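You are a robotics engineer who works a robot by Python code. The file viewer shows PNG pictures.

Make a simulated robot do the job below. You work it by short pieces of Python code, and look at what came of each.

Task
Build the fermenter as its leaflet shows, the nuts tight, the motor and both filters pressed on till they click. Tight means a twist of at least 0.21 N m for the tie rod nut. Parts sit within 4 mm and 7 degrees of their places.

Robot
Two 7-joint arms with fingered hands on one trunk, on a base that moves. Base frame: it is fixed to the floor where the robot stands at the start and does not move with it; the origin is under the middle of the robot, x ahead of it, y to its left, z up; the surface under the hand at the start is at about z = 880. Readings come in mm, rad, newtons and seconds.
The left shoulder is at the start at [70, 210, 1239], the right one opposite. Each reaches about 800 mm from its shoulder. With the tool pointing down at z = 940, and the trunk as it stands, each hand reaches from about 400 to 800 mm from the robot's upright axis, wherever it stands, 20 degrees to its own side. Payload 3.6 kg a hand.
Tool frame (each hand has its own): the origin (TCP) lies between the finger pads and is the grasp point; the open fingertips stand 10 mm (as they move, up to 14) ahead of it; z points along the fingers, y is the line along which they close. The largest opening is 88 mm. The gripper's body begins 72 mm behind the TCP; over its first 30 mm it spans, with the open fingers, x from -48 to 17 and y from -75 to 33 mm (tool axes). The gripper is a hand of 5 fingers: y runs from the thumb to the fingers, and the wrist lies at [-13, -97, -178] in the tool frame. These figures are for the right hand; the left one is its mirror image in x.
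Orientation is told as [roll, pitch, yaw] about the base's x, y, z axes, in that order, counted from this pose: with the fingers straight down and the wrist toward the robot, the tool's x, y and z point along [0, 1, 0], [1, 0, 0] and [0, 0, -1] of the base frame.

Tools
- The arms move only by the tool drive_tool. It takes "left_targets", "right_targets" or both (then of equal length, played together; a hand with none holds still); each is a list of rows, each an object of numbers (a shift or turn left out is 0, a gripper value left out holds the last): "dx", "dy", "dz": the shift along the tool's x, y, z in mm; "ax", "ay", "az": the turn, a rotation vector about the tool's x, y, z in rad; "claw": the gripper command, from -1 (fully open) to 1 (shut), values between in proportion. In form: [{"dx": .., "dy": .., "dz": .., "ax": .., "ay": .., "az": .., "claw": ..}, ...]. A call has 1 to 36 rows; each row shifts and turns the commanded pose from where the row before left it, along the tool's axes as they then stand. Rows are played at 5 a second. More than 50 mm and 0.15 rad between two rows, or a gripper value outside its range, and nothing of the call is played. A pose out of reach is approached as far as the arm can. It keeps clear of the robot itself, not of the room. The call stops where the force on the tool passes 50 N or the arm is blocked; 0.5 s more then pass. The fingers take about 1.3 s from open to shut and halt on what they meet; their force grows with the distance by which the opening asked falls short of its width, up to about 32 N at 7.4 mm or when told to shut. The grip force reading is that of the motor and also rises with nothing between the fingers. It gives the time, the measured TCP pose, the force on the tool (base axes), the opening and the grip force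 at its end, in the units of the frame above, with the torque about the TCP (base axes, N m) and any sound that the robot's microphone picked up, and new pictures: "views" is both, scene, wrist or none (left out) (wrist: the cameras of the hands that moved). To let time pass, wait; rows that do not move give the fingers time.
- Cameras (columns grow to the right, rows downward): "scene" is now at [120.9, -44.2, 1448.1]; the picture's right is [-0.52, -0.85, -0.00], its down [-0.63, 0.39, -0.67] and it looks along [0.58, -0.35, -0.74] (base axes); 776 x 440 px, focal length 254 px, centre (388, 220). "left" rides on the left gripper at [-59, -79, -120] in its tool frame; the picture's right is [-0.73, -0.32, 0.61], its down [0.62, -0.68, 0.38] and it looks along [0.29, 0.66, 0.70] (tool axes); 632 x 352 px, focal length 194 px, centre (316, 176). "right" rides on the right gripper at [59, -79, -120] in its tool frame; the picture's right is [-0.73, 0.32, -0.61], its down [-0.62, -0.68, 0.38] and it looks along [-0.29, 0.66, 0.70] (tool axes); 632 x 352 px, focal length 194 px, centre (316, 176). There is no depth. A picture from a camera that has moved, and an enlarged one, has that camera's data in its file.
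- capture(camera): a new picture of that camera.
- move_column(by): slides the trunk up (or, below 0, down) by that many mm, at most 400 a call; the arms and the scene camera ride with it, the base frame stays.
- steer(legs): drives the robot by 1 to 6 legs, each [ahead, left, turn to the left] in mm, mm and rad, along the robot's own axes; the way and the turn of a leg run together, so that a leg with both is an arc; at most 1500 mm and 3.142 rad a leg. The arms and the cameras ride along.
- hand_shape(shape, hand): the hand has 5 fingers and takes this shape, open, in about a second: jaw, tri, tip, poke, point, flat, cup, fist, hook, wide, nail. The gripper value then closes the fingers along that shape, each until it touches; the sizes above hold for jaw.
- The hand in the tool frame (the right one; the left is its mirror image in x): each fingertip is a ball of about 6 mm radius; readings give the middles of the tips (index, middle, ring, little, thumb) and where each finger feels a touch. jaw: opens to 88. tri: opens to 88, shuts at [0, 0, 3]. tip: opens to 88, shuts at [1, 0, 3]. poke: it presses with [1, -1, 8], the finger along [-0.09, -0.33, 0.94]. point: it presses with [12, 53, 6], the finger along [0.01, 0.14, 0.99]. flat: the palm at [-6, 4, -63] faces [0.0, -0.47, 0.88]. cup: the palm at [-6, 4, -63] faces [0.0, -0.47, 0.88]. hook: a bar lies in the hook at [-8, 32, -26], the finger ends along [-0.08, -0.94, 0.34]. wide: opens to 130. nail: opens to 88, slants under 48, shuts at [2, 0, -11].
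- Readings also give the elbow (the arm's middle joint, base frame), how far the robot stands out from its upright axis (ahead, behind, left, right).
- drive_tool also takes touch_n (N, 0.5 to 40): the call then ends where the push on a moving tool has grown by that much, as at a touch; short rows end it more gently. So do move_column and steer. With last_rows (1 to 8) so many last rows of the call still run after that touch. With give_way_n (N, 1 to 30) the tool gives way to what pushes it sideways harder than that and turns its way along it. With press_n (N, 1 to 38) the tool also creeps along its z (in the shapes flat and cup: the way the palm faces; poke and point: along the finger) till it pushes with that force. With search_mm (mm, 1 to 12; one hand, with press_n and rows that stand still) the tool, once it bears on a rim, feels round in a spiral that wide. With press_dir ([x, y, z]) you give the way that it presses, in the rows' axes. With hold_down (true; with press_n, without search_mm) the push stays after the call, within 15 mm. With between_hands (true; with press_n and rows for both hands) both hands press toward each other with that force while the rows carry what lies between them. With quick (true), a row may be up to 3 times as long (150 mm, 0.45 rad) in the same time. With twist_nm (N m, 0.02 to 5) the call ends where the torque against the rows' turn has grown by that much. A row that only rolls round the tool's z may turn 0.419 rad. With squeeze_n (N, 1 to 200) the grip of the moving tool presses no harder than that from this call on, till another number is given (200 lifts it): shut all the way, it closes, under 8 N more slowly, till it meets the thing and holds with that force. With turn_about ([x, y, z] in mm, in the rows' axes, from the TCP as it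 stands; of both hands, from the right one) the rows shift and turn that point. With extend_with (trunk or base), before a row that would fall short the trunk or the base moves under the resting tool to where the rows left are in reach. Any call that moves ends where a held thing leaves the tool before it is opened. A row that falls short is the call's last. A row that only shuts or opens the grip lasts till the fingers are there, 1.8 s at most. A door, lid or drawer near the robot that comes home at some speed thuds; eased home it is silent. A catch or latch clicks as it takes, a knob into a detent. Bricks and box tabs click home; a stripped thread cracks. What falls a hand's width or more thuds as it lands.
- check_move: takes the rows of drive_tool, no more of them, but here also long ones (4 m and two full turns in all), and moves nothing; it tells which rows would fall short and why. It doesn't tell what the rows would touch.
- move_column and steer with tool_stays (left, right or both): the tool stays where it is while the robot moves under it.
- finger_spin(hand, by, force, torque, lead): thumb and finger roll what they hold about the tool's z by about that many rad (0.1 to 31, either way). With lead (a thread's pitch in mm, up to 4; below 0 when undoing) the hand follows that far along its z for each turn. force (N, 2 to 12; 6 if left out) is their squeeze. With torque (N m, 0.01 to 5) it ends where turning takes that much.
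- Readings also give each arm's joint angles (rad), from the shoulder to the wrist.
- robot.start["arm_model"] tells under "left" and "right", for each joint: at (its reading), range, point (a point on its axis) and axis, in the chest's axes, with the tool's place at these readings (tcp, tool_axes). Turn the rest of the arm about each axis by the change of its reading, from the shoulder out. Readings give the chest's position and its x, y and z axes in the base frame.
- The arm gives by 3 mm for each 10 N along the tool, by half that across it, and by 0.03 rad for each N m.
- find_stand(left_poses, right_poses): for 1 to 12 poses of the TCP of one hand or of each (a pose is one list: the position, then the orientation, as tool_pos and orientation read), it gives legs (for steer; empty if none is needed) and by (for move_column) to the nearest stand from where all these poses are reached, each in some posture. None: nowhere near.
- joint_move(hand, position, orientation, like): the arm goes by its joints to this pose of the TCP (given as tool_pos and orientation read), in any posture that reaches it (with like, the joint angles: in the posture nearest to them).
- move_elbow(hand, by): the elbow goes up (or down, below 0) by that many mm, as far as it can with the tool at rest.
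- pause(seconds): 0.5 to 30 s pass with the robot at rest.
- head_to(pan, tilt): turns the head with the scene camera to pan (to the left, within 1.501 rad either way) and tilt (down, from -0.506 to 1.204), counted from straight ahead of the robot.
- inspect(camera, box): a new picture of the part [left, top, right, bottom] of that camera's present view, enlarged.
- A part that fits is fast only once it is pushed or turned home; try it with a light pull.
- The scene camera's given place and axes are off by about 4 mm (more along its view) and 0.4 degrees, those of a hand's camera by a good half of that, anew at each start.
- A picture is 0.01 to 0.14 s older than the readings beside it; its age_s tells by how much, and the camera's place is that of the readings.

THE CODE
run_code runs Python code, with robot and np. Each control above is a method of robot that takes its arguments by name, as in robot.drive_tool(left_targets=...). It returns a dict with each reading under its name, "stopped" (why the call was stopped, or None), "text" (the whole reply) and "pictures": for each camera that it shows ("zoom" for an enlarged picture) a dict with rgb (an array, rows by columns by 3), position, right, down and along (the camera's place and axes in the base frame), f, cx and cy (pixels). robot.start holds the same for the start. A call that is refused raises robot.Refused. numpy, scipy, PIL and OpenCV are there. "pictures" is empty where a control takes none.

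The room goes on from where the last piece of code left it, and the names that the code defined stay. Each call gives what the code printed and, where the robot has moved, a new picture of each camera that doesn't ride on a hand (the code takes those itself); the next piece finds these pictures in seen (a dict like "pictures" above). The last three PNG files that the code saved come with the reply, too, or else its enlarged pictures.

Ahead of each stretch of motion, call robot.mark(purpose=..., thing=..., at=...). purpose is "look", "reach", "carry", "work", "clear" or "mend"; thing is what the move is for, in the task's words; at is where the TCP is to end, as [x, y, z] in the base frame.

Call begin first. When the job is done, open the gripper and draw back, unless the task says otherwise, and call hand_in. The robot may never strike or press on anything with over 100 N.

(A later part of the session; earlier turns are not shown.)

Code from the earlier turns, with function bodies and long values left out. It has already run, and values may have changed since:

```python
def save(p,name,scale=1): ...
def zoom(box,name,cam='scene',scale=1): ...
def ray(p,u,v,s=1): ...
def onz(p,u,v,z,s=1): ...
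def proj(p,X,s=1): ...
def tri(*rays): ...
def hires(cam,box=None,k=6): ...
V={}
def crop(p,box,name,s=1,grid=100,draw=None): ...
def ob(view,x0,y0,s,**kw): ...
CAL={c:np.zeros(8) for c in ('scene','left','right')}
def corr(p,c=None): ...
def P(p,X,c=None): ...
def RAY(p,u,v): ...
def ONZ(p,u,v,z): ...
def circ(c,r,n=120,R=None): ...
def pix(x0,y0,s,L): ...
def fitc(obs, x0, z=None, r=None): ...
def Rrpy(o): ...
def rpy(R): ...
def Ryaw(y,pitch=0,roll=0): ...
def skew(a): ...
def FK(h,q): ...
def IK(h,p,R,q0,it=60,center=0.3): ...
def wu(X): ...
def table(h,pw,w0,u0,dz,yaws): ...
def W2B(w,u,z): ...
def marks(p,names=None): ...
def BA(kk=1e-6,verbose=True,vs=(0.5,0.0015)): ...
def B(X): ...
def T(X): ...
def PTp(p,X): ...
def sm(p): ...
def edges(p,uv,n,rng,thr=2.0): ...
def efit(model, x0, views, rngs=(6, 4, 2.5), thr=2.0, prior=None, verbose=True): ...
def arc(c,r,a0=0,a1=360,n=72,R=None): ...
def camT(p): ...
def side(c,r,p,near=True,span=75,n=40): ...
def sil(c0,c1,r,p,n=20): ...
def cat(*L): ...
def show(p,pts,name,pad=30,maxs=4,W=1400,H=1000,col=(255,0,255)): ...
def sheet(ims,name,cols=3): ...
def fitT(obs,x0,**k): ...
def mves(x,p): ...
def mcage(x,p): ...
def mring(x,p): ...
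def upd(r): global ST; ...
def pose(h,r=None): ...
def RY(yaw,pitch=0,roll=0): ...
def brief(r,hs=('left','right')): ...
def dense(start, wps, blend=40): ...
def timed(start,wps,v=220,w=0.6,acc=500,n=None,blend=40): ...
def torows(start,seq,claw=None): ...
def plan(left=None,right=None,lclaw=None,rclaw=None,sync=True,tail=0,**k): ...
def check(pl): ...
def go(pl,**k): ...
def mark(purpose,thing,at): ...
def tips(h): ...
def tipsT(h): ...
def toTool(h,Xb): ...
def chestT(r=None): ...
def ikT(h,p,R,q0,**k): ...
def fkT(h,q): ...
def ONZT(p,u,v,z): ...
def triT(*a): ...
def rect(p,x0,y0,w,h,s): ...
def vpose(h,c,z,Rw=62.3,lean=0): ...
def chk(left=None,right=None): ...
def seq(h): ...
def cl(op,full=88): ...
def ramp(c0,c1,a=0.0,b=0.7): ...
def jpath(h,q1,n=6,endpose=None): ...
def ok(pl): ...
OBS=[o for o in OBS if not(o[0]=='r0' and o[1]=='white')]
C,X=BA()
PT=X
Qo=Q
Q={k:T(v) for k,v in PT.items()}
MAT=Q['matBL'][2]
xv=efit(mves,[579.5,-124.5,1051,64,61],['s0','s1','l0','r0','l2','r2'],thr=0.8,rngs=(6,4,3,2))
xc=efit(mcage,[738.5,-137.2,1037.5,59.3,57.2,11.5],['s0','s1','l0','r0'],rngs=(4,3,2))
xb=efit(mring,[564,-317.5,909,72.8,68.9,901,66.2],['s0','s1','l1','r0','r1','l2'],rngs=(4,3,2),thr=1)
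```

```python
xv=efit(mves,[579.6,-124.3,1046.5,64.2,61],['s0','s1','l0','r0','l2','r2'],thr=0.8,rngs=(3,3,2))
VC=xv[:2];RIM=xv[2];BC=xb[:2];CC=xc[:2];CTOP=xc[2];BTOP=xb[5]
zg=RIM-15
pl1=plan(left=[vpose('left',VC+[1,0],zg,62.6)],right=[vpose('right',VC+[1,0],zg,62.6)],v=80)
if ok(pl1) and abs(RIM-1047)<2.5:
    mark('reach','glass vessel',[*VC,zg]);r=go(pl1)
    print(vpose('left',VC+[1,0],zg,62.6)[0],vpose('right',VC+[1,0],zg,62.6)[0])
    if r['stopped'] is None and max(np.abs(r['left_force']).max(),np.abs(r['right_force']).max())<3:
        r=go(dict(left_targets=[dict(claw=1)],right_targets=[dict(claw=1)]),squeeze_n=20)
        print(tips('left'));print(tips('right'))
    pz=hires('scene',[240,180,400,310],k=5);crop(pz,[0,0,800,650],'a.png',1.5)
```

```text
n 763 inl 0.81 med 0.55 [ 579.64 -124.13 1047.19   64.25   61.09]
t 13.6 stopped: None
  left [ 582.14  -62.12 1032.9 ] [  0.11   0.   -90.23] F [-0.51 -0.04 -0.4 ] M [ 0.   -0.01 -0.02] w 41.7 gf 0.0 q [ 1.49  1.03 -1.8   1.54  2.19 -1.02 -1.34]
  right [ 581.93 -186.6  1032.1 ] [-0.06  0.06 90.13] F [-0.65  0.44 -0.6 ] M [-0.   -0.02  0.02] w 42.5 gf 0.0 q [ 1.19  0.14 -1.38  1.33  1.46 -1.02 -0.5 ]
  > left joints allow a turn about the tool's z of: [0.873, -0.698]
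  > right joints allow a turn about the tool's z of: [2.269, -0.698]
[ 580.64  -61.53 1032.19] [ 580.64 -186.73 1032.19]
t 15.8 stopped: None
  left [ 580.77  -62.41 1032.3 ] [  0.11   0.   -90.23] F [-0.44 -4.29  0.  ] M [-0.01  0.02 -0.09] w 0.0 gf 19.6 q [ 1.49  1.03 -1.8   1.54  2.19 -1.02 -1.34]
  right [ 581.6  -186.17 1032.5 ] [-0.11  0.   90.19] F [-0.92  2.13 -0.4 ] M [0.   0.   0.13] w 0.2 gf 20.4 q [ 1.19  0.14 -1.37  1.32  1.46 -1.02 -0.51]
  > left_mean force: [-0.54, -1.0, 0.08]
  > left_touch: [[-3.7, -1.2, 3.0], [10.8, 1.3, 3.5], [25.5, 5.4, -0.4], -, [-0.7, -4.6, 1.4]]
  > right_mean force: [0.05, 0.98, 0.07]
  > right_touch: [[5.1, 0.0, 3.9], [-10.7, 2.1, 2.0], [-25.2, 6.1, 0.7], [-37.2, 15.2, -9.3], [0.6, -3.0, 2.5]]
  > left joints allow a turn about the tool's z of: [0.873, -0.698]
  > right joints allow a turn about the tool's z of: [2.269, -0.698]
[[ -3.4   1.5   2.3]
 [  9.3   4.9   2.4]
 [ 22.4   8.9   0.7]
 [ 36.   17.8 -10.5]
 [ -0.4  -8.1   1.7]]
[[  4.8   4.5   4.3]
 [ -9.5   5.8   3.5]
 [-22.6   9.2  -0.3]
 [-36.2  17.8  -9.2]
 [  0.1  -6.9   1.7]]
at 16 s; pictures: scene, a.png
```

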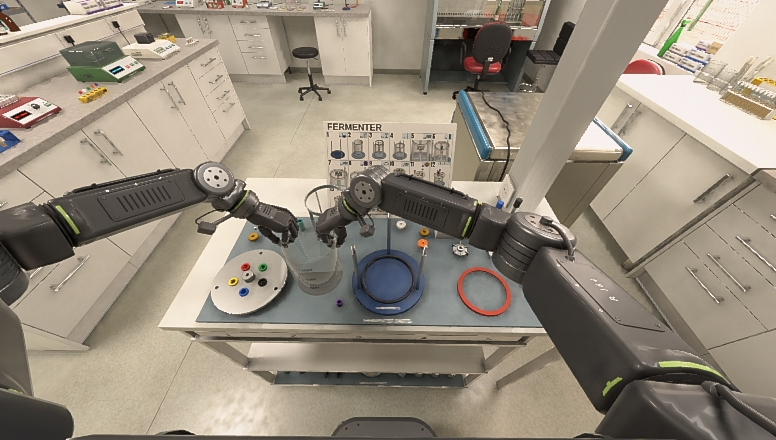

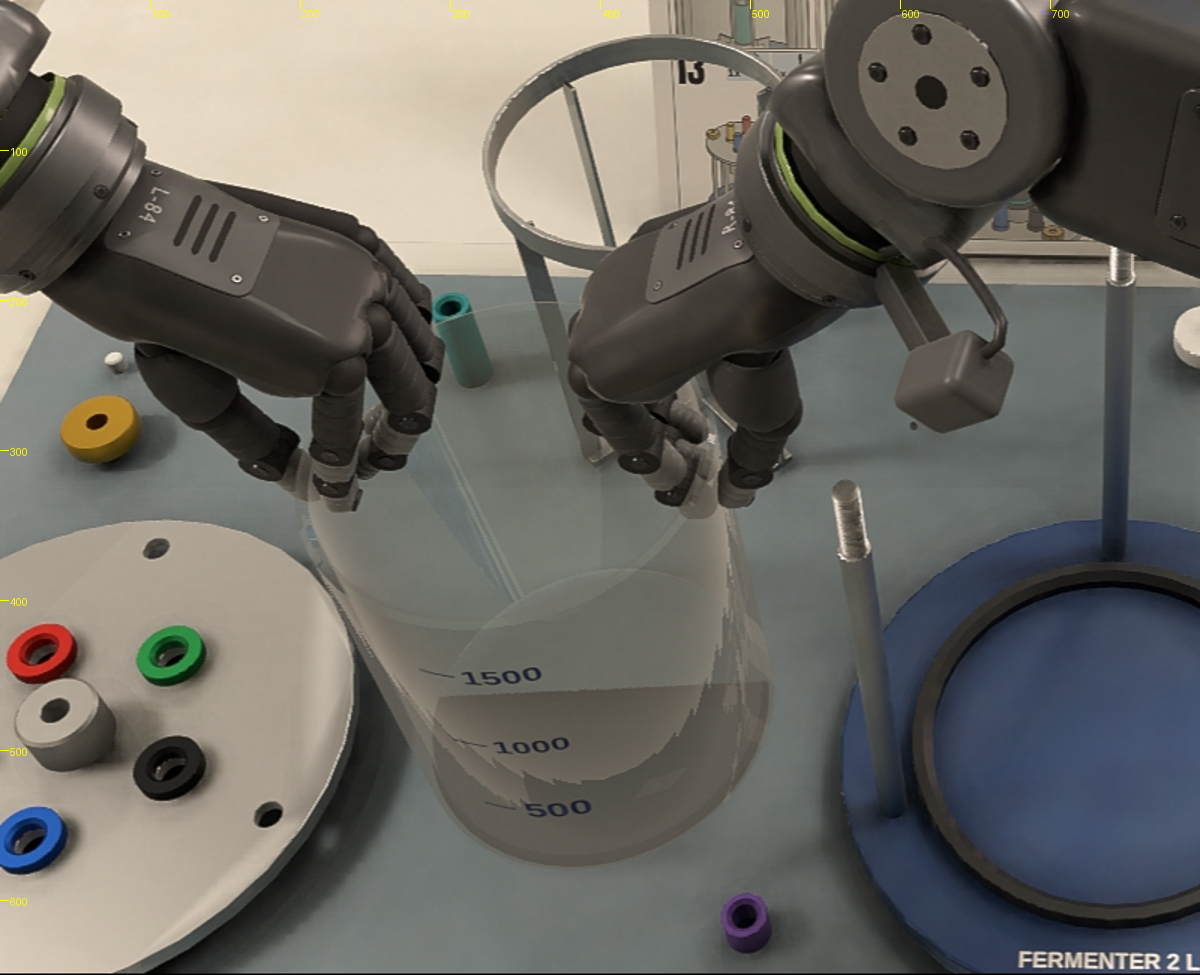

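```python
def both(shifts,**k):
    # the same path of shifts (table axes, from where they stand) for both hands
    z=(np.zeros(3),np.eye(3));s=timed(z,[(np.array(w[:3],float),None,*w[3:]) for w in shifts],**k)
    return {h+'_targets':torows(pose(h),[(pose(h)[0]+d,pose(h)[1]) for d,_ in s]) for h in ('left','right')}
def mid(): return (pose('left')[0]+pose('right')[0])/2
G0=mid();d=BC-VC
pl1=both([(0,0,40,30),(-3,-22,232,35),(d[0],d[1],230,18),(d[0],d[1],212)],v=150,acc=300)
print(len(pl1['left_targets']))
if ok(pl1):
    mark('carry','glass vessel',[*BC,G0[2]+212]);r=go(pl1);print(mid()-G0,d)
    V['s3']=hires('scene',[320,150,460,330]);crop(V['s3'],[0,0,840,1080],'a.png',1)
```

```text
17
t 19.7 stopped: None
  left [ 565.02 -256.46 1246.6 ] [  0.23   0.06 -90.58] F [ 0.75 -4.05 -3.6 ] M [ 0.04  0.   -0.17] w 0.0 gf 19.4 q [ 1.94  0.69 -1.72  1.72  2.23 -1.08 -0.66]
  right [ 566.77 -379.44 1244.4 ] [ 0.06 -0.06 90.08] F [ 0.28  4.45 -3.5 ] M [ 0.05 -0.02  0.24] w 0.2 gf 19.4 q [ 1.71  0.72 -1.42  1.73  2.04 -1.23 -0.56]
  > left_touch: [[-6.2, 0.2, 4.0], [9.6, 1.3, 3.8], [24.8, 5.0, -0.3], [36.7, 13.4, -10.4], [-1.5, -2.8, 2.0]]
  > right_touch: [[6.0, -0.5, 3.1], [-9.6, 2.0, 3.0], [-24.3, 6.3, 0.0], [-38.7, 15.0, -9.9], [0.6, -2.7, 2.6]]
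  > left joints allow a turn about the tool's z of: [0.698, -2.967]
  > right joints allow a turn about the tool's z of: [2.967, -0.698]
[ -15.29 -193.66  213.1 ] [ -15.51 -193.47]
at 20 s; pictures: scene, a.png
```

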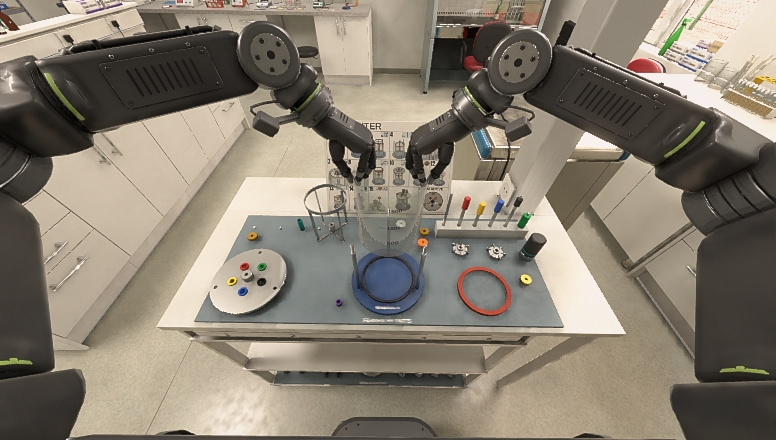

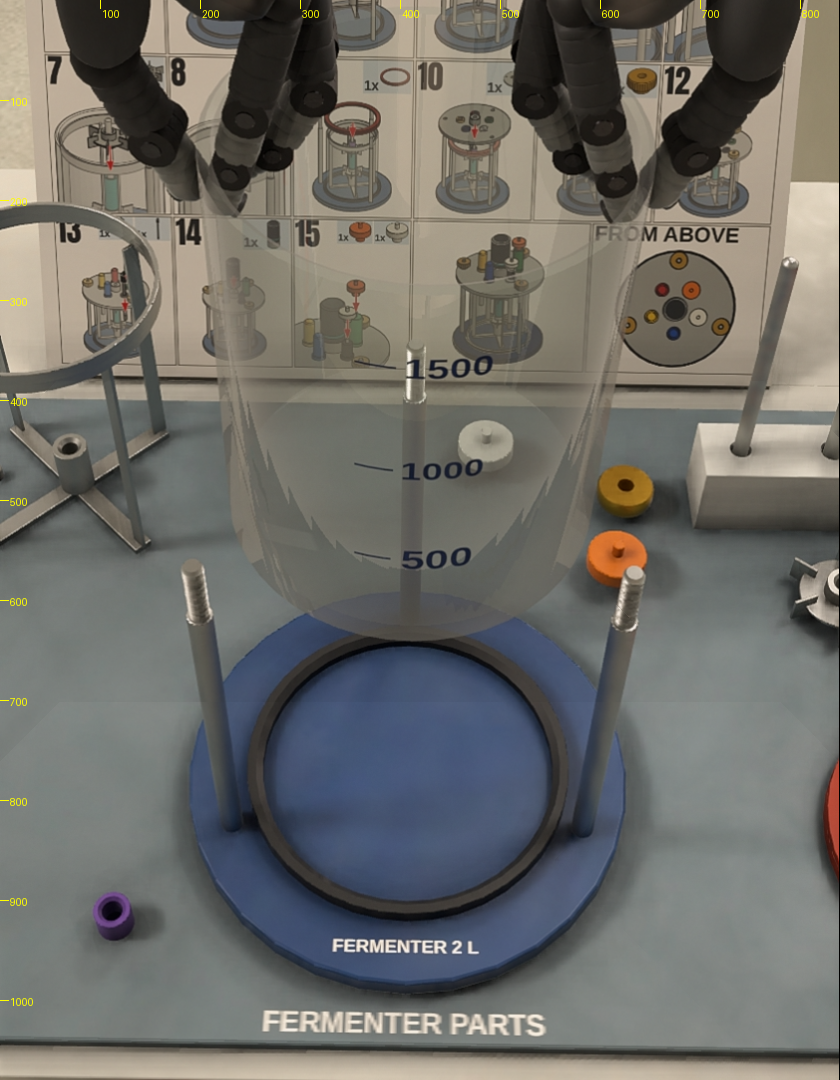

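```python
def ringoff(p):
    x=efit(lambda x,p:mring(np.r_[x,xb[2:]],p),xb[:2],[p],rngs=(6,4,2),thr=1);return x-xb[:2]
print('ring offset in this view',ringoff(V['s3']))
zb=MAT+mid()[2]-G0[2];Hv=RIM-MAT
def mv2(x,p):
    b=np.array([x[0],x[1],x[4]]);t=np.array([x[2],x[3],x[4]+Hv])
    return cat(side(b,64.25,p,True,70),sil(b+[0,0,5],t-[0,0,25],64.25,p,30),side(t,64.25,p,True,45),side(t,61.1,p,True,45))
V['l3']=hires('left',[290,130,450,300],k=4);V['r3']=hires('right',[182,130,342,300],k=4)
x=efit(mv2,[*BC,*BC,zb],['s3','l3','r3'],rngs=(10,6,3,2),thr=0.6,prior=[20,20,20,20,.5])
sheet([show(V[v],mv2(x,V[v])[0],None,W=520,H=700) for v in ['s3','l3','r3']],'a.png',3);print(BC,zb)
```

```text
n 216 inl 0.99 med 0.03 [ 563.42 -317.22]
ring offset in this view [-0.7   0.38]
  n 322 inl 0.84 med 0.50 [ 564.45 -316.45  563.86 -318.22 1099.5 ]
[ 564.12 -317.6 ] 1099.3867626038964
at 20 s; pictures: a.png
```

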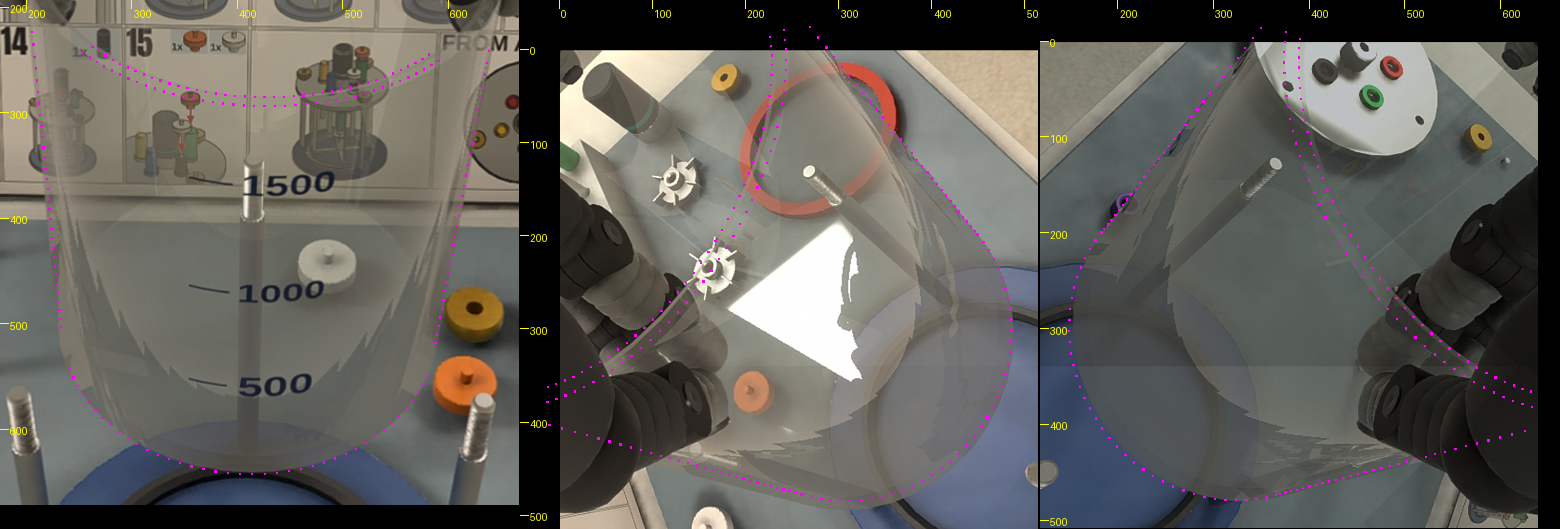

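```python
mark('carry','glass vessel',[*BC,G0[2]+15])
r=go(both([(-0.3,-0.8,-184)],v=130,acc=300))
if r['stopped'] is None:
    print('foot at',MAT+mid()[2]-G0[2])
    r=go(both([(0,0,-(MAT+mid()[2]-G0[2]-BTOP)-1.5)],v=18,acc=100),touch_n=4)
    print('foot at',MAT+mid()[2]-G0[2])
V['s4']=hires('scene',[325,190,455,325]);crop(V['s4'],[0,0,780,810],'a.png',1.3)
print(ringoff(V['s4']))
```

```text
t 22.3 stopped: None
  left [ 566.29 -257.97 1060.9 ] [  0.11   0.06 -90.64] F [-0.7  -5.19 -3.3 ] M [-0.02  0.03 -0.26] w 0.0 gf 20.1 q [ 1.61  0.68 -1.88  1.74  2.   -0.76 -0.77]
  right [ 565.81 -381.17 1060.  ] [ 0.06 -0.06 90.08] F [ 0.52  5.45 -2.8 ] M [0.05 0.   0.16] w 0.2 gf 19.8 q [ 1.4   0.74 -1.59  1.76  1.81 -0.92 -0.7 ]
  > left_touch: [[-5.7, 1.1, 4.0], [10.4, 0.2, 4.3], [24.9, 5.6, -0.8], [36.8, 13.3, -10.8], [-1.1, -4.4, 2.6]]
  > right_touch: [[6.4, -0.1, 4.3], [-10.0, 0.8, 3.1], [-24.7, 4.8, 0.6], [-38.4, 14.4, -9.8], [0.8, -4.1, 2.1]]
  > left joints allow a turn about the tool's z of: [1.396, -0.349]
  > right joints allow a turn about the tool's z of: [3.491, -1.396]
foot at 914.3367626038967
t 23.7 stopped: None
  left [ 565.5  -258.51 1047.7 ] [  0.23   0.06 -90.64] F [ 0.14 -4.85 -3.3 ] M [ 0.03  0.03 -0.24] w 0.0 gf 19.5 q [ 1.58  0.67 -1.88  1.72  1.99 -0.74 -0.79]
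  right [ 564.96 -380.37 1046.1 ] [ 0.06 -0.11 90.08] F [ 0.55  4.63 -2.5 ] M [ 0.02 -0.01  0.18] w 0.2 gf 19.6 q [ 1.37  0.73 -1.6   1.74  1.8  -0.9  -0.71]
  > left_touch: [[-6.0, 0.5, 3.5], [8.4, 0.7, 3.5], [25.4, 4.6, 0.2], [37.4, 12.5, -9.7], [-1.6, -3.3, 1.7]]
  > right_touch: [[4.5, -0.8, 3.9], [-9.4, 0.9, 3.8], [-26.2, 5.7, 0.3], [-38.2, 14.7, -9.8], [1.6, -3.9, 1.8]]
  > left joints allow a turn about the tool's z of: [1.396, -0.349]
  > right joints allow a turn about the tool's z of: [3.491, -1.396]
foot at 900.7867626038965
  n 216 inl 0.98 med 0.25 [ 563.3  -317.13]
[-0.83  0.47]
at 24 s; pictures: scene, a.png
```

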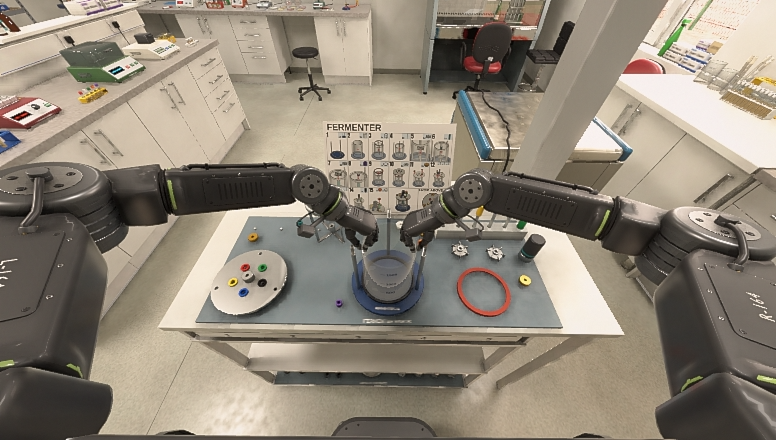

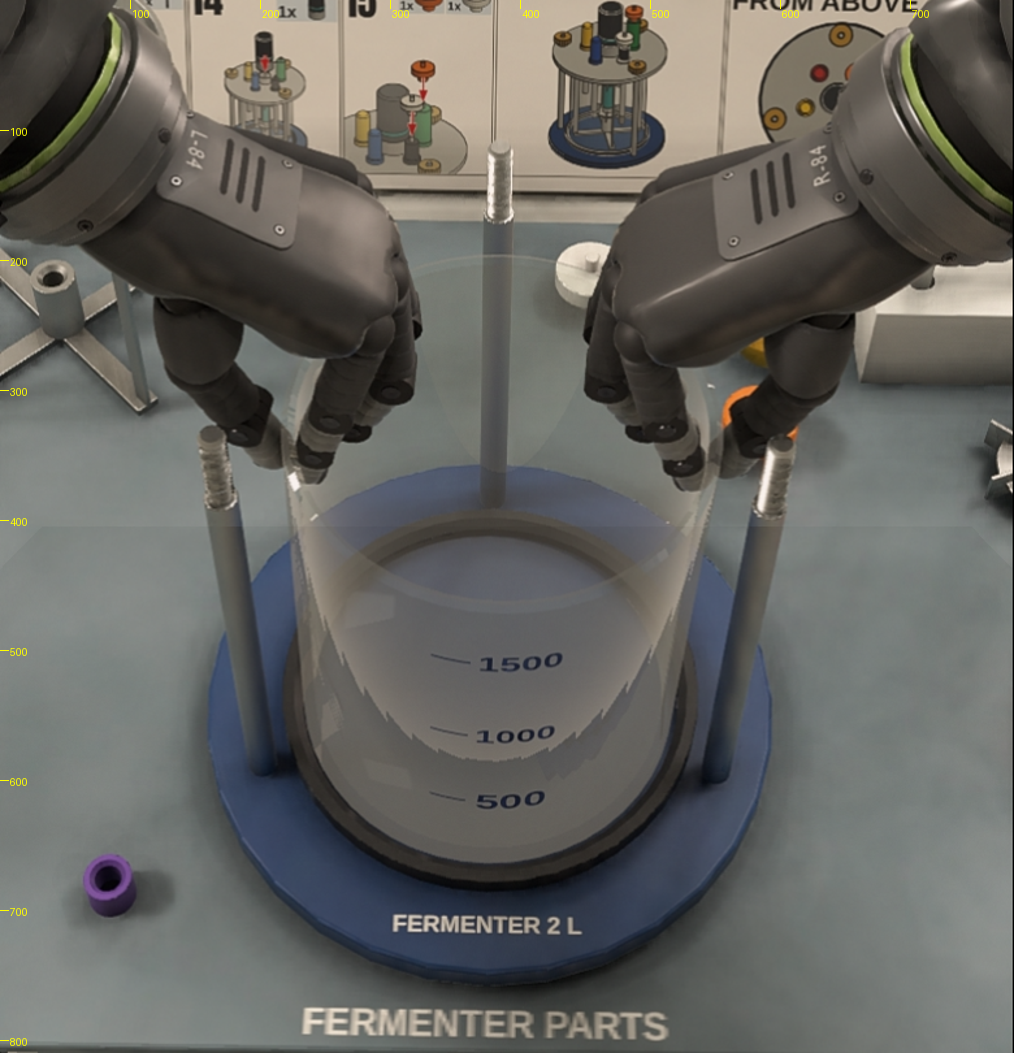

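```python
V['l4']=hires('left',[230,110,450,330],k=5);V['r4']=hires('right',[182,110,402,330],k=5)
for v in ('l4','r4'): print(v,ringoff(V[v]))
zb=MAT+mid()[2]-G0[2]
x=efit(mv2,[*BC,*BC,zb],['s4','l4','r4'],rngs=(5,3,2),thr=0.6,prior=[20,20,20,20,.5])
sheet([show(V[v],mv2(x,V[v])[0],None,W=760,H=760) for v in ['s4','l4','r4']],'a.png',2);print(BC,zb)
```

```text
n 113 inl 0.81 med 0.62 [ 565.02 -317.76]
l4 [ 0.89 -0.16]
  n 178 inl 0.90 med 0.27 [ 563.83 -318.37]
r4 [-0.3  -0.77]
  n 335 inl 0.82 med 0.48 [ 564.49 -317.83  564.58 -317.55  901.05]
[ 564.12 -317.6 ] 900.7867626038965
at 24 s; pictures: a.png
```

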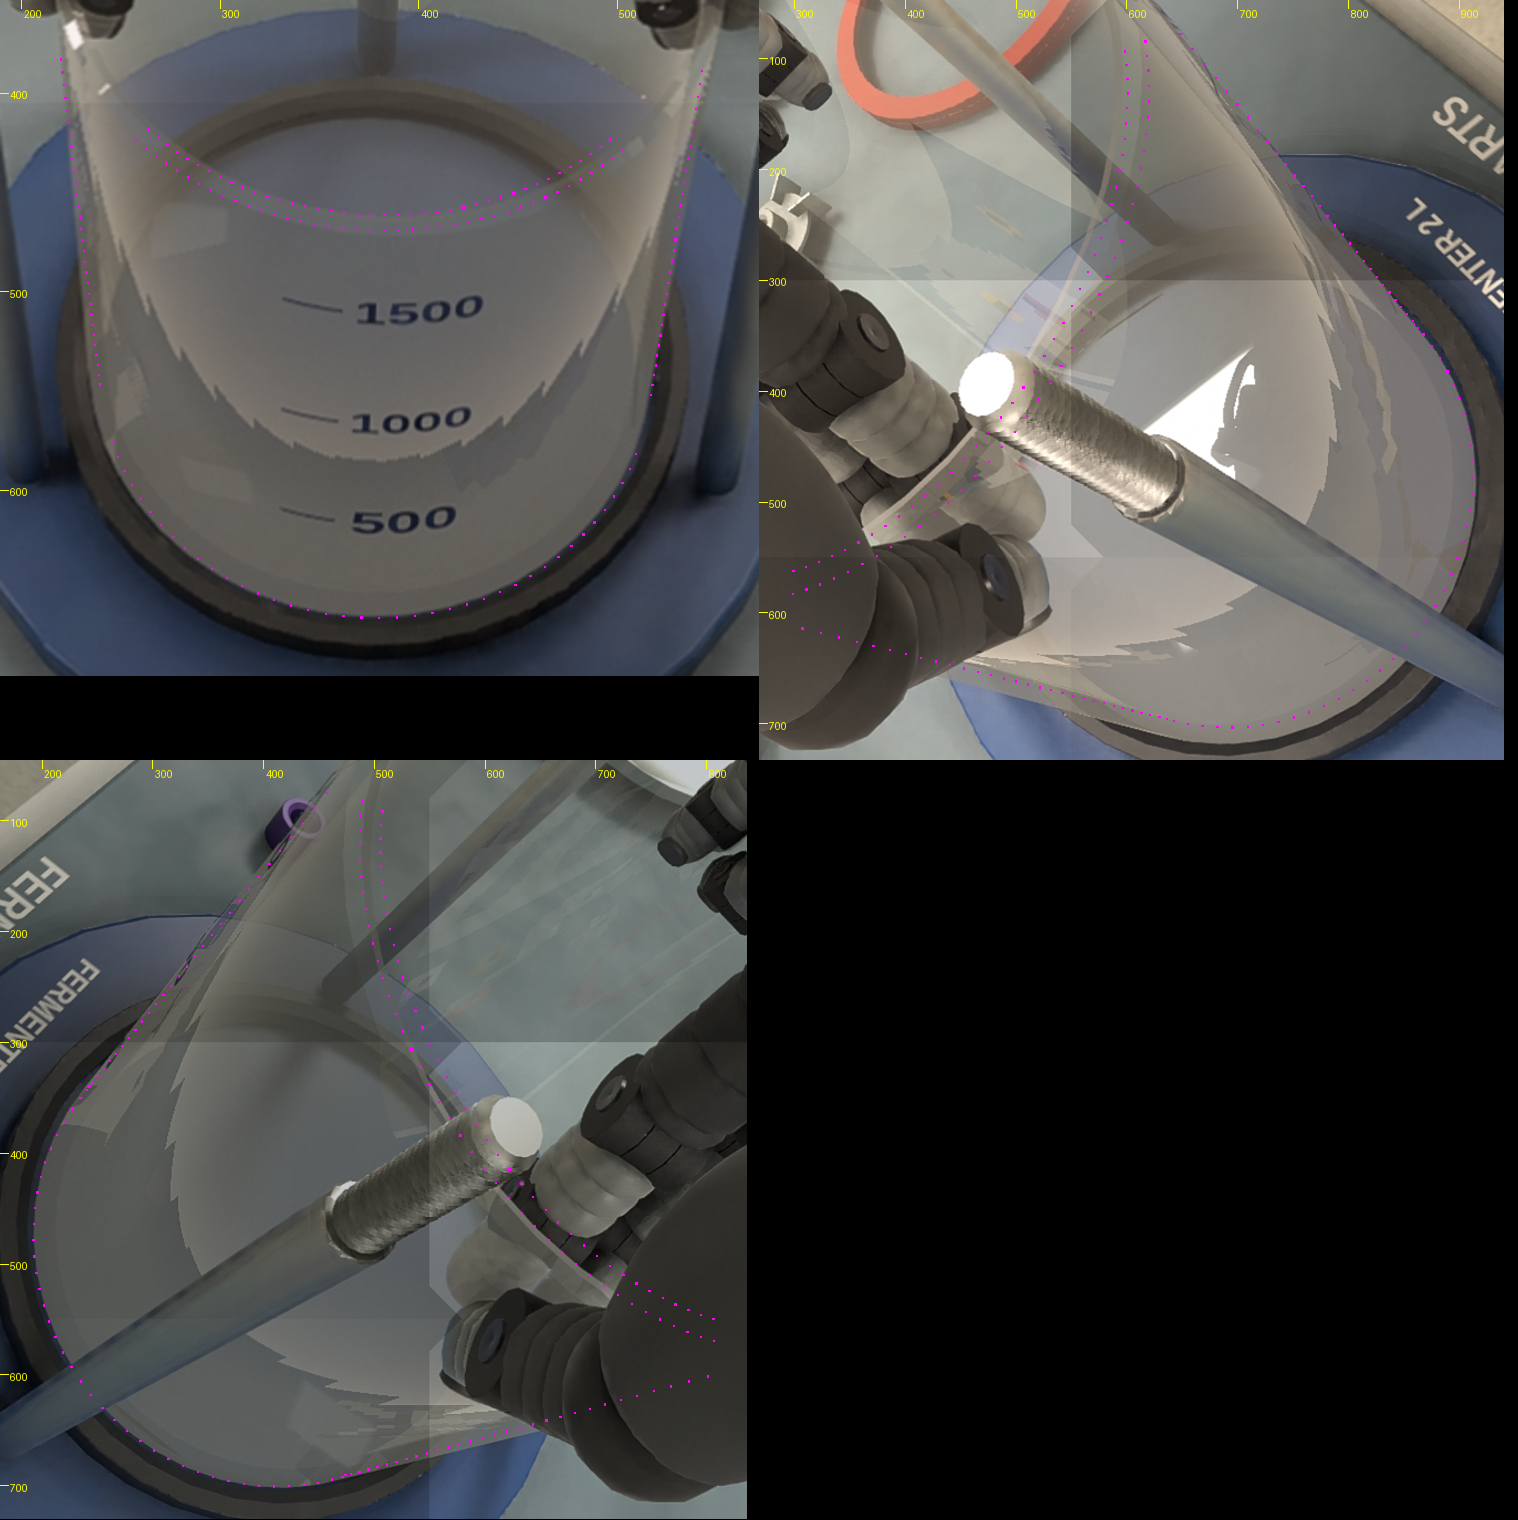

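```python
r=go(both([(0,0.3,-3.0)],v=8,acc=100),touch_n=4)
print('foot at',MAT+mid()[2]-G0[2])
fz=r['left_force'][2]+r['right_force'][2];print(fz)
if fz>-2:
    mark('clear','glass vessel',mid())
    r=go(dict(left_targets=[dict(claw=cl(30,130))],right_targets=[dict(claw=cl(30))]))
    print(tips('left'));print(tips('right'))
```

```text
t 24.9 stopped: stopped in row 3 (right hand): the force on the tool changed by as much as was asked; the commanded pose now lies on the row's line, as far along as the tool got
  left [ 564.42 -258.71 1046.5 ] [  0.17   0.11 -90.98] F [-0.66 -2.79 -4.5 ] M [ 0.01  0.03 -0.25] w 0.0 gf 19.7 q [ 1.58  0.67 -1.88  1.72  1.99 -0.75 -0.79]
  right [ 564.75 -380.74 1046.3 ] [-0.11 -0.11 90.42] F [ 0.66  3.52 -2.9 ] M [ 0.01 -0.06  0.16] w 0.2 gf 19.8 q [ 1.36  0.74 -1.6   1.74  1.8  -0.9  -0.72]
  > left_touch: [[-6.3, -1.1, 4.2], [10.3, 1.5, 3.6], [25.2, 5.1, -0.3], [38.3, 12.3, -9.9], [-1.5, -3.8, 1.6]]
  > right_touch: [[4.9, -0.5, 3.5], [-10.2, 1.0, 3.1], [-26.1, 6.5, 0.1], [-37.8, 13.7, -10.1], [1.3, -3.9, 2.7]]
  > left joints allow a turn about the tool's z of: [1.396, -0.349]
  > right joints allow a turn about the tool's z of: [3.491, -1.396]
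  > stopped in row 3 (right hand): the force on the tool changed by as much as was asked; the commanded pose now lies on the row's line, as far along as the tool got
foot at 900.2867626038965
-7.4
at 25 s; pictures: scene
```

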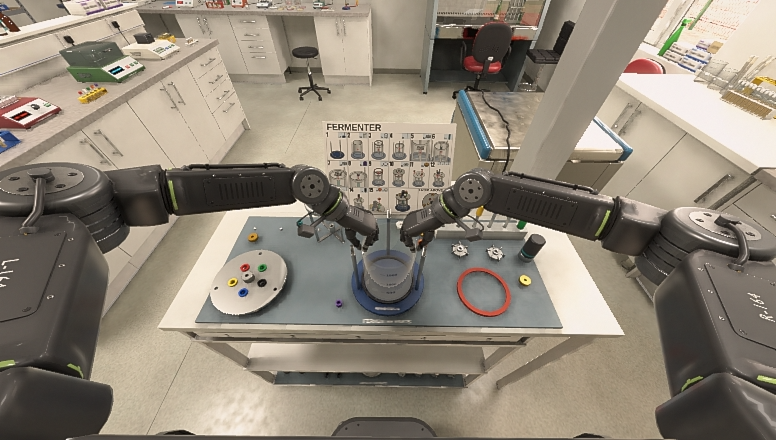

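```python
BTOP=900.3;RIMS=BTOP+Hv
mark('clear','glass vessel',mid()+[0,0,60])
r=go(dict(left_targets=[dict(claw=cl(30,130))],right_targets=[dict(claw=cl(30))]))
LEAN=24
def cpose(h,c,z):
    # thumb tip's middle at height z and on the ring's diameter
    p,R=vpose(h,c,z,58.4,LEAN);return p-R@np.array([0,0,2.0])+[1.0,0,0],R
wl={h:[(pose(h)[0]+[0,0,75],pose(h)[1],25),(cpose(h,(CC+BC)/2+[20,20],1135)[0],None,60),(*cpose(h,CC,1100),40),cpose(h,CC,CTOP+14)] for h in ('left','right')}
pl1=plan(**wl,lclaw=cl(28,130),rclaw=cl(28),v=200)
if ok(pl1):
    mark('reach','baffle cage',[*CC,CTOP+14]);r=go(pl1)
    print(cpose('left',CC,CTOP+14)[0],cpose('right',CC,CTOP+14)[0])
    V['l5']=hires('left',[230,110,450,330],k=5);V['r5']=hires('right',[182,110,402,330],k=5)
    x=efit(mcage,xc,['l5','r5'],rngs=(8,5,3,2),prior=[10,10,10,.1,.1,.1]);print(xc)
    sheet([show(V[v],np.vstack([mcage(x,V[v])[0],tipsT('left'),tipsT('right')]),None,W=760,H=760) for v in ['l5','r5']],'a.png',2)
```

```text
t 27.6 stopped: None
  left [ 566.41 -255.13 1046.4 ] [  0.11  -0.34 -90.41] F [0.82 0.76 0.5 ] M [-0.01  0.03  0.02] w 31.1 gf 0.1 q [ 1.57  0.68 -1.87  1.73  1.99 -0.74 -0.8 ]
  right [ 565.97 -381.02 1044.4 ] [-0.11 -0.17 90.08] F [-0.14 -0.25  0.1 ] M [0.   0.   0.01] w 31.8 gf 0.1 q [ 1.36  0.74 -1.6   1.74  1.79 -0.9  -0.72]
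  > left_mean force: [-0.13, -0.69, -0.8]
  > right_mean force: [0.37, 0.82, -0.35]
  > left joints allow a turn about the tool's z of: [1.396, -0.349]
  > right joints allow a turn about the tool's z of: [3.491, -1.396]
t 31.1 stopped: None
  left [ 739.02  -78.85 1055.2 ] [ 23.84   0.06 -89.89] F [-0.43  0.4  -0.5 ] M [ 0.02 -0.   -0.02] w 28.0 gf 0.0 q [ 1.41  0.75 -1.6   1.09  2.16 -0.88 -1.66]
  right [ 740.96 -195.22 1053.5 ] [-23.84   0.23  89.96] F [-0.52  0.37  0.7 ] M [-0.05  0.01  0.  ] w 29.6 gf 0.1 q [ 1.36 -0.03 -1.51  0.78  1.62 -0.75 -1.01]
  > left joints allow a turn about the tool's z of: [0.873, -0.698]
  > right joints allow a turn about the tool's z of: [0.175, -0.175]
[ 738.67  -78.82 1053.46] [ 738.67 -195.62 1053.46]
  n 240 inl 0.90 med 0.37 [ 738.92 -136.97 1037.18   59.61   57.83   11.89]
[ 738.48 -137.22 1037.63   59.45   57.32   11.5 ]
at 31 s; pictures: scene, a.png
```

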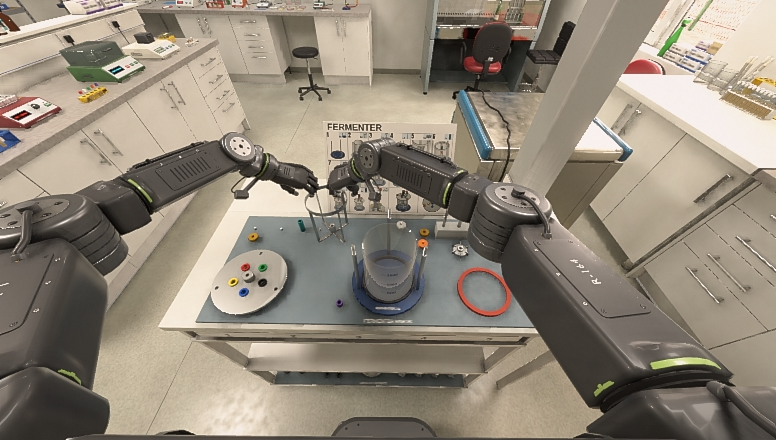

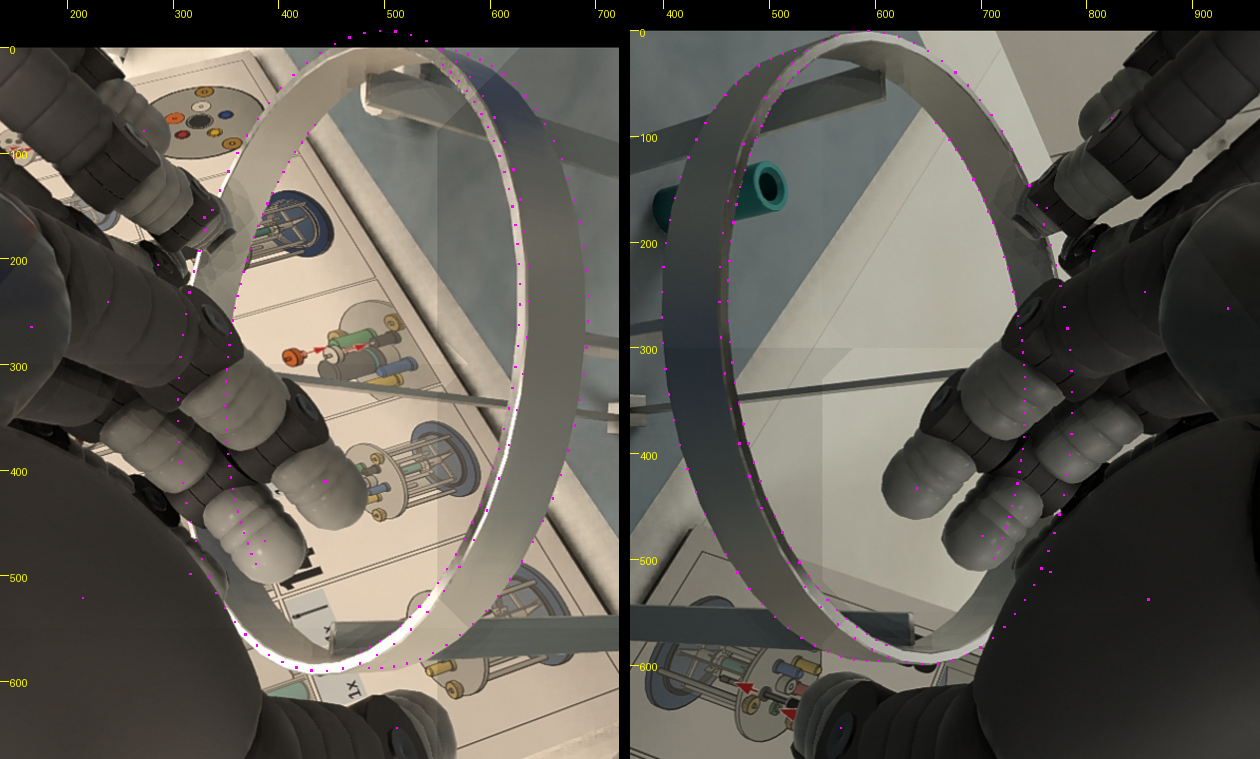

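```python
CC=np.array([738.8,-137.1]);CTOP=1037.3
def cpose(h,c,z):
    p,R=vpose(h,c,z,57.7,LEAN);return p-R@np.array([0,0,2.0])+[1.0,0,0],R
mark('reach','baffle cage',[*CC,CTOP-4])
r=go(plan(left=[cpose('left',CC,CTOP-5.5)],right=[cpose('right',CC,CTOP-5.5)],v=50))
print(tipsT('left'));print(tipsT('right'))
if r['stopped'] is None and abs(tipsT('left')[4,2]-CTOP+5.5)<2 and abs(tipsT('right')[4,2]-CTOP+5.5)<2:
    r=go(dict(left_targets=[dict(claw=1)],right_targets=[dict(claw=1)]),squeeze_n=16)
    print(tipsT('left'));print(tipsT('right'))
V['l5']=hires('left',[230,110,450,330],k=5);V['r5']=hires('right',[182,110,402,330],k=5)
x=efit(mcage,xc,['l5','r5'],rngs=(8,5,3,2),prior=[10,10,10,.1,.1,.1])
sheet([show(V[v],np.vstack([mcage(x,V[v])[0],tipsT('left'),tipsT('right')]),None,W=760,H=760) for v in ['l5','r5']],'a.png',2)
```

```text
t 32.2 stopped: None
  left [ 737.94  -79.78 1033.1 ] [ 24.52   0.06 -89.89] F [-0.08  0.29 -0.5 ] M [ 0.02 -0.02 -0.02] w 28.0 gf 0.0 q [ 1.38  0.74 -1.63  1.08  2.19 -0.84 -1.7 ]
  right [ 736.62 -194.59 1033.5 ] [-23.84   0.23  89.96] F [-0.69  0.22 -0.5 ] M [-0.02  0.02 -0.01] w 29.6 gf 0.0 q [ 1.34 -0.04 -1.56  0.76  1.66 -0.71 -1.03]
  > left joints allow a turn about the tool's z of: [0.873, -0.698]
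  > right joints allow a turn about the tool's z of: [0.175, -0.175]
[[ 734.89  -99.78 1028.04]
 [ 748.15  -98.66 1033.66]
 [ 759.29 -100.75 1042.25]
 [ 766.01 -101.35 1058.62]
 [ 738.47  -58.38 1031.62]]
[[ 733.14 -175.31 1028.71]
 [ 746.23 -174.49 1034.71]
 [ 757.04 -173.47 1042.65]
 [ 765.65 -172.52 1057.06]
 [ 736.72 -215.9  1031.34]]
t 34.6 stopped: None
  left [ 736.79  -80.11 1033.1 ] [ 24.58   0.06 -90.12] F [ 0.4  -2.49  1.3 ] M [-0.03 -0.04 -0.06] w 0.0 gf 16.2 q [ 1.38  0.74 -1.63  1.08  2.19 -0.84 -1.71]
  right [ 736.25 -194.38 1033.6 ] [-23.89   0.4   90.19] F [0.3  1.85 0.4 ] M [-0.05  0.01  0.06] w 0.1 gf 15.5 q [ 1.34 -0.04 -1.56  0.76  1.66 -0.71 -1.03]
  > left_mean force: [-0.24, -1.04, 0.64]
  > left_touch: [[-4.2, -0.1, 4.3], [9.4, 0.9, 3.9], [23.4, 5.4, 6.7], -, [0.4, -2.1, 3.6]]
  > right_mean force: [0.08, 0.77, 0.42]
  > right_touch: [[2.7, 0.2, 2.7], [-9.9, 0.4, 3.4], [-22.3, 3.3, 5.9], -, [-0.7, -2.2, 1.7]]
  > left joints allow a turn about the tool's z of: [0.873, -0.698]
  > right joints allow a turn about the tool's z of: [0.175, -0.175]
[[ 734.77  -82.4  1028.11]
 [ 746.19  -84.03 1033.44]
 [ 757.41  -86.47 1042.54]
 [ 765.72  -80.2  1057.11]
 [ 736.84  -74.01 1030.38]]
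[[ 736.57 -190.91 1029.35]
 [ 746.55 -189.14 1034.96]
 [ 757.34 -190.14 1043.69]
 [ 765.22 -193.22 1057.8 ]
 [ 737.22 -200.09 1031.98]]
  n 167 inl 0.89 med 0.28 [ 738.23 -136.74 1037.19   59.45   57.29   11.51]
at 35 s; pictures: scene, a.png
```

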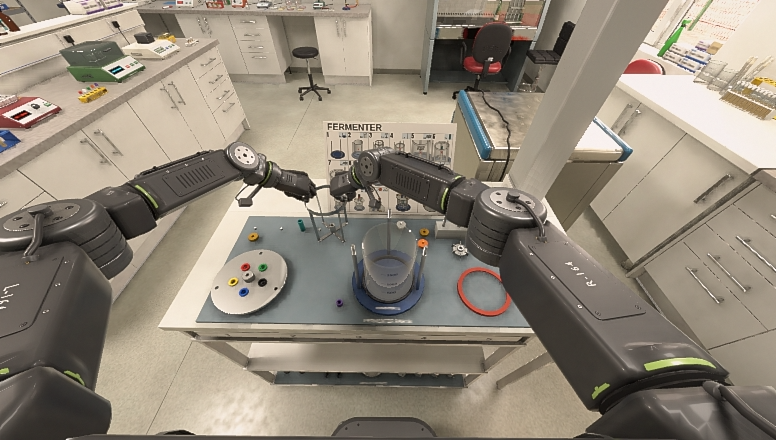

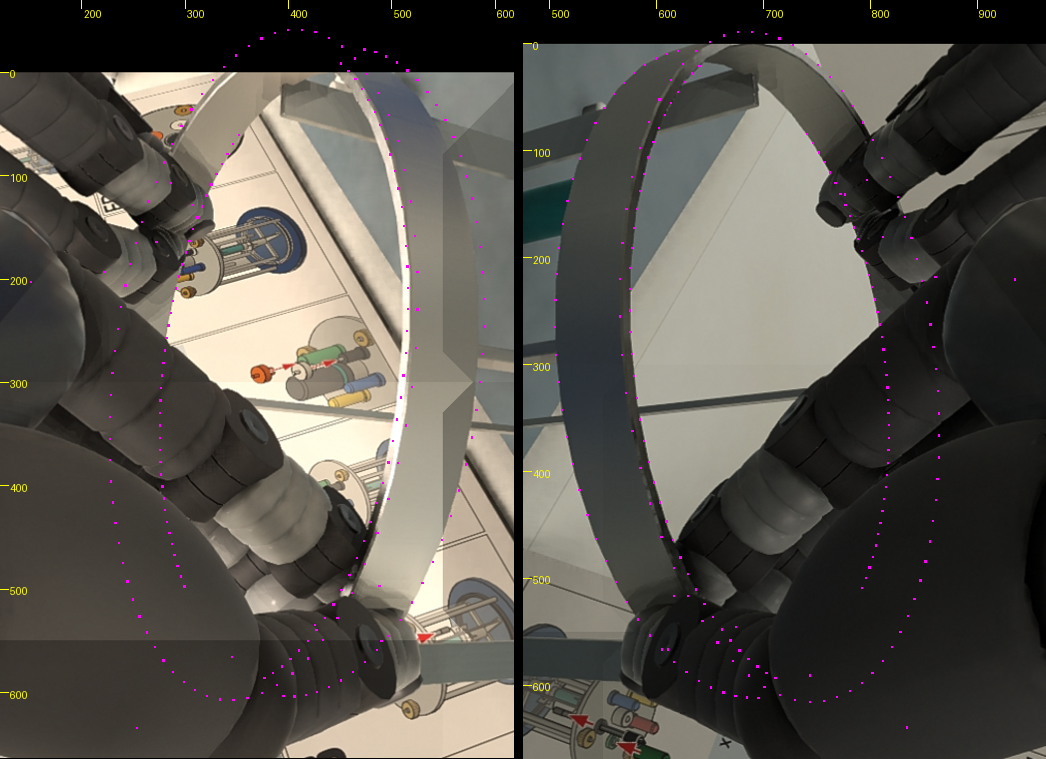

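```python
G0=mid();CC0=np.array([738.4,-136.9]);d=BC-CC0
pl1=both([(0,0,45,35),(-55,-28,232,50),(d[0],d[1],230,12),(d[0],d[1],217)],v=160,acc=300)
if ok(pl1):
    mark('carry','baffle cage',[*BC,G0[2]+217]);r=go(pl1);print(mid()-G0,d)
    V['s6']=hires('scene',[320,150,460,330]);crop(V['s6'],[0,0,840,1080],'a.png',1)
    V['l6']=hires('left',[280,110,480,330],k=5);V['r6']=hires('right',[152,110,352,330],k=5)
    sheet([crop(V[v],[0,0,1000,1100],None,0.75) for v in ('l6','r6')],'b.png',2)
```

```text
t 39.1 stopped: None
  left [ 563.89 -262.3  1251.1 ] [ 24.41   0.06 -90.06] F [ 0.3  -0.33 -0.7 ] M [-0.01 -0.01 -0.05] w 0.0 gf 15.7 q [ 1.99  0.81 -1.74  2.05  1.75 -0.81 -0.45]
  right [ 560.12 -375.83 1249.9 ] [-24.01  -0.23  90.02] F [ 0.77  0.95 -0.7 ] M [ 0.03 -0.    0.02] w 0.1 gf 16.1 q [ 1.76  0.85 -1.47  2.07  1.66 -0.98 -0.43]
  > left_touch: [[-3.5, 0.4, 3.0], [8.6, 0.7, 3.8], [19.9, 1.8, 4.9], -, [0.0, -1.9, 2.1]]
  > right_touch: [[3.7, -0.4, 3.1], [-9.0, -0.5, 3.1], -, -, [-1.5, -1.2, 2.0]]
  > left joints allow a turn about the tool's z of: [2.443, -3.491]
  > right joints allow a turn about the tool's z of: [3.491, -2.443]
[-174.51 -181.82  217.15] [-174.28 -180.7 ]
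at 39 s; pictures: scene, a.png, b.png
```

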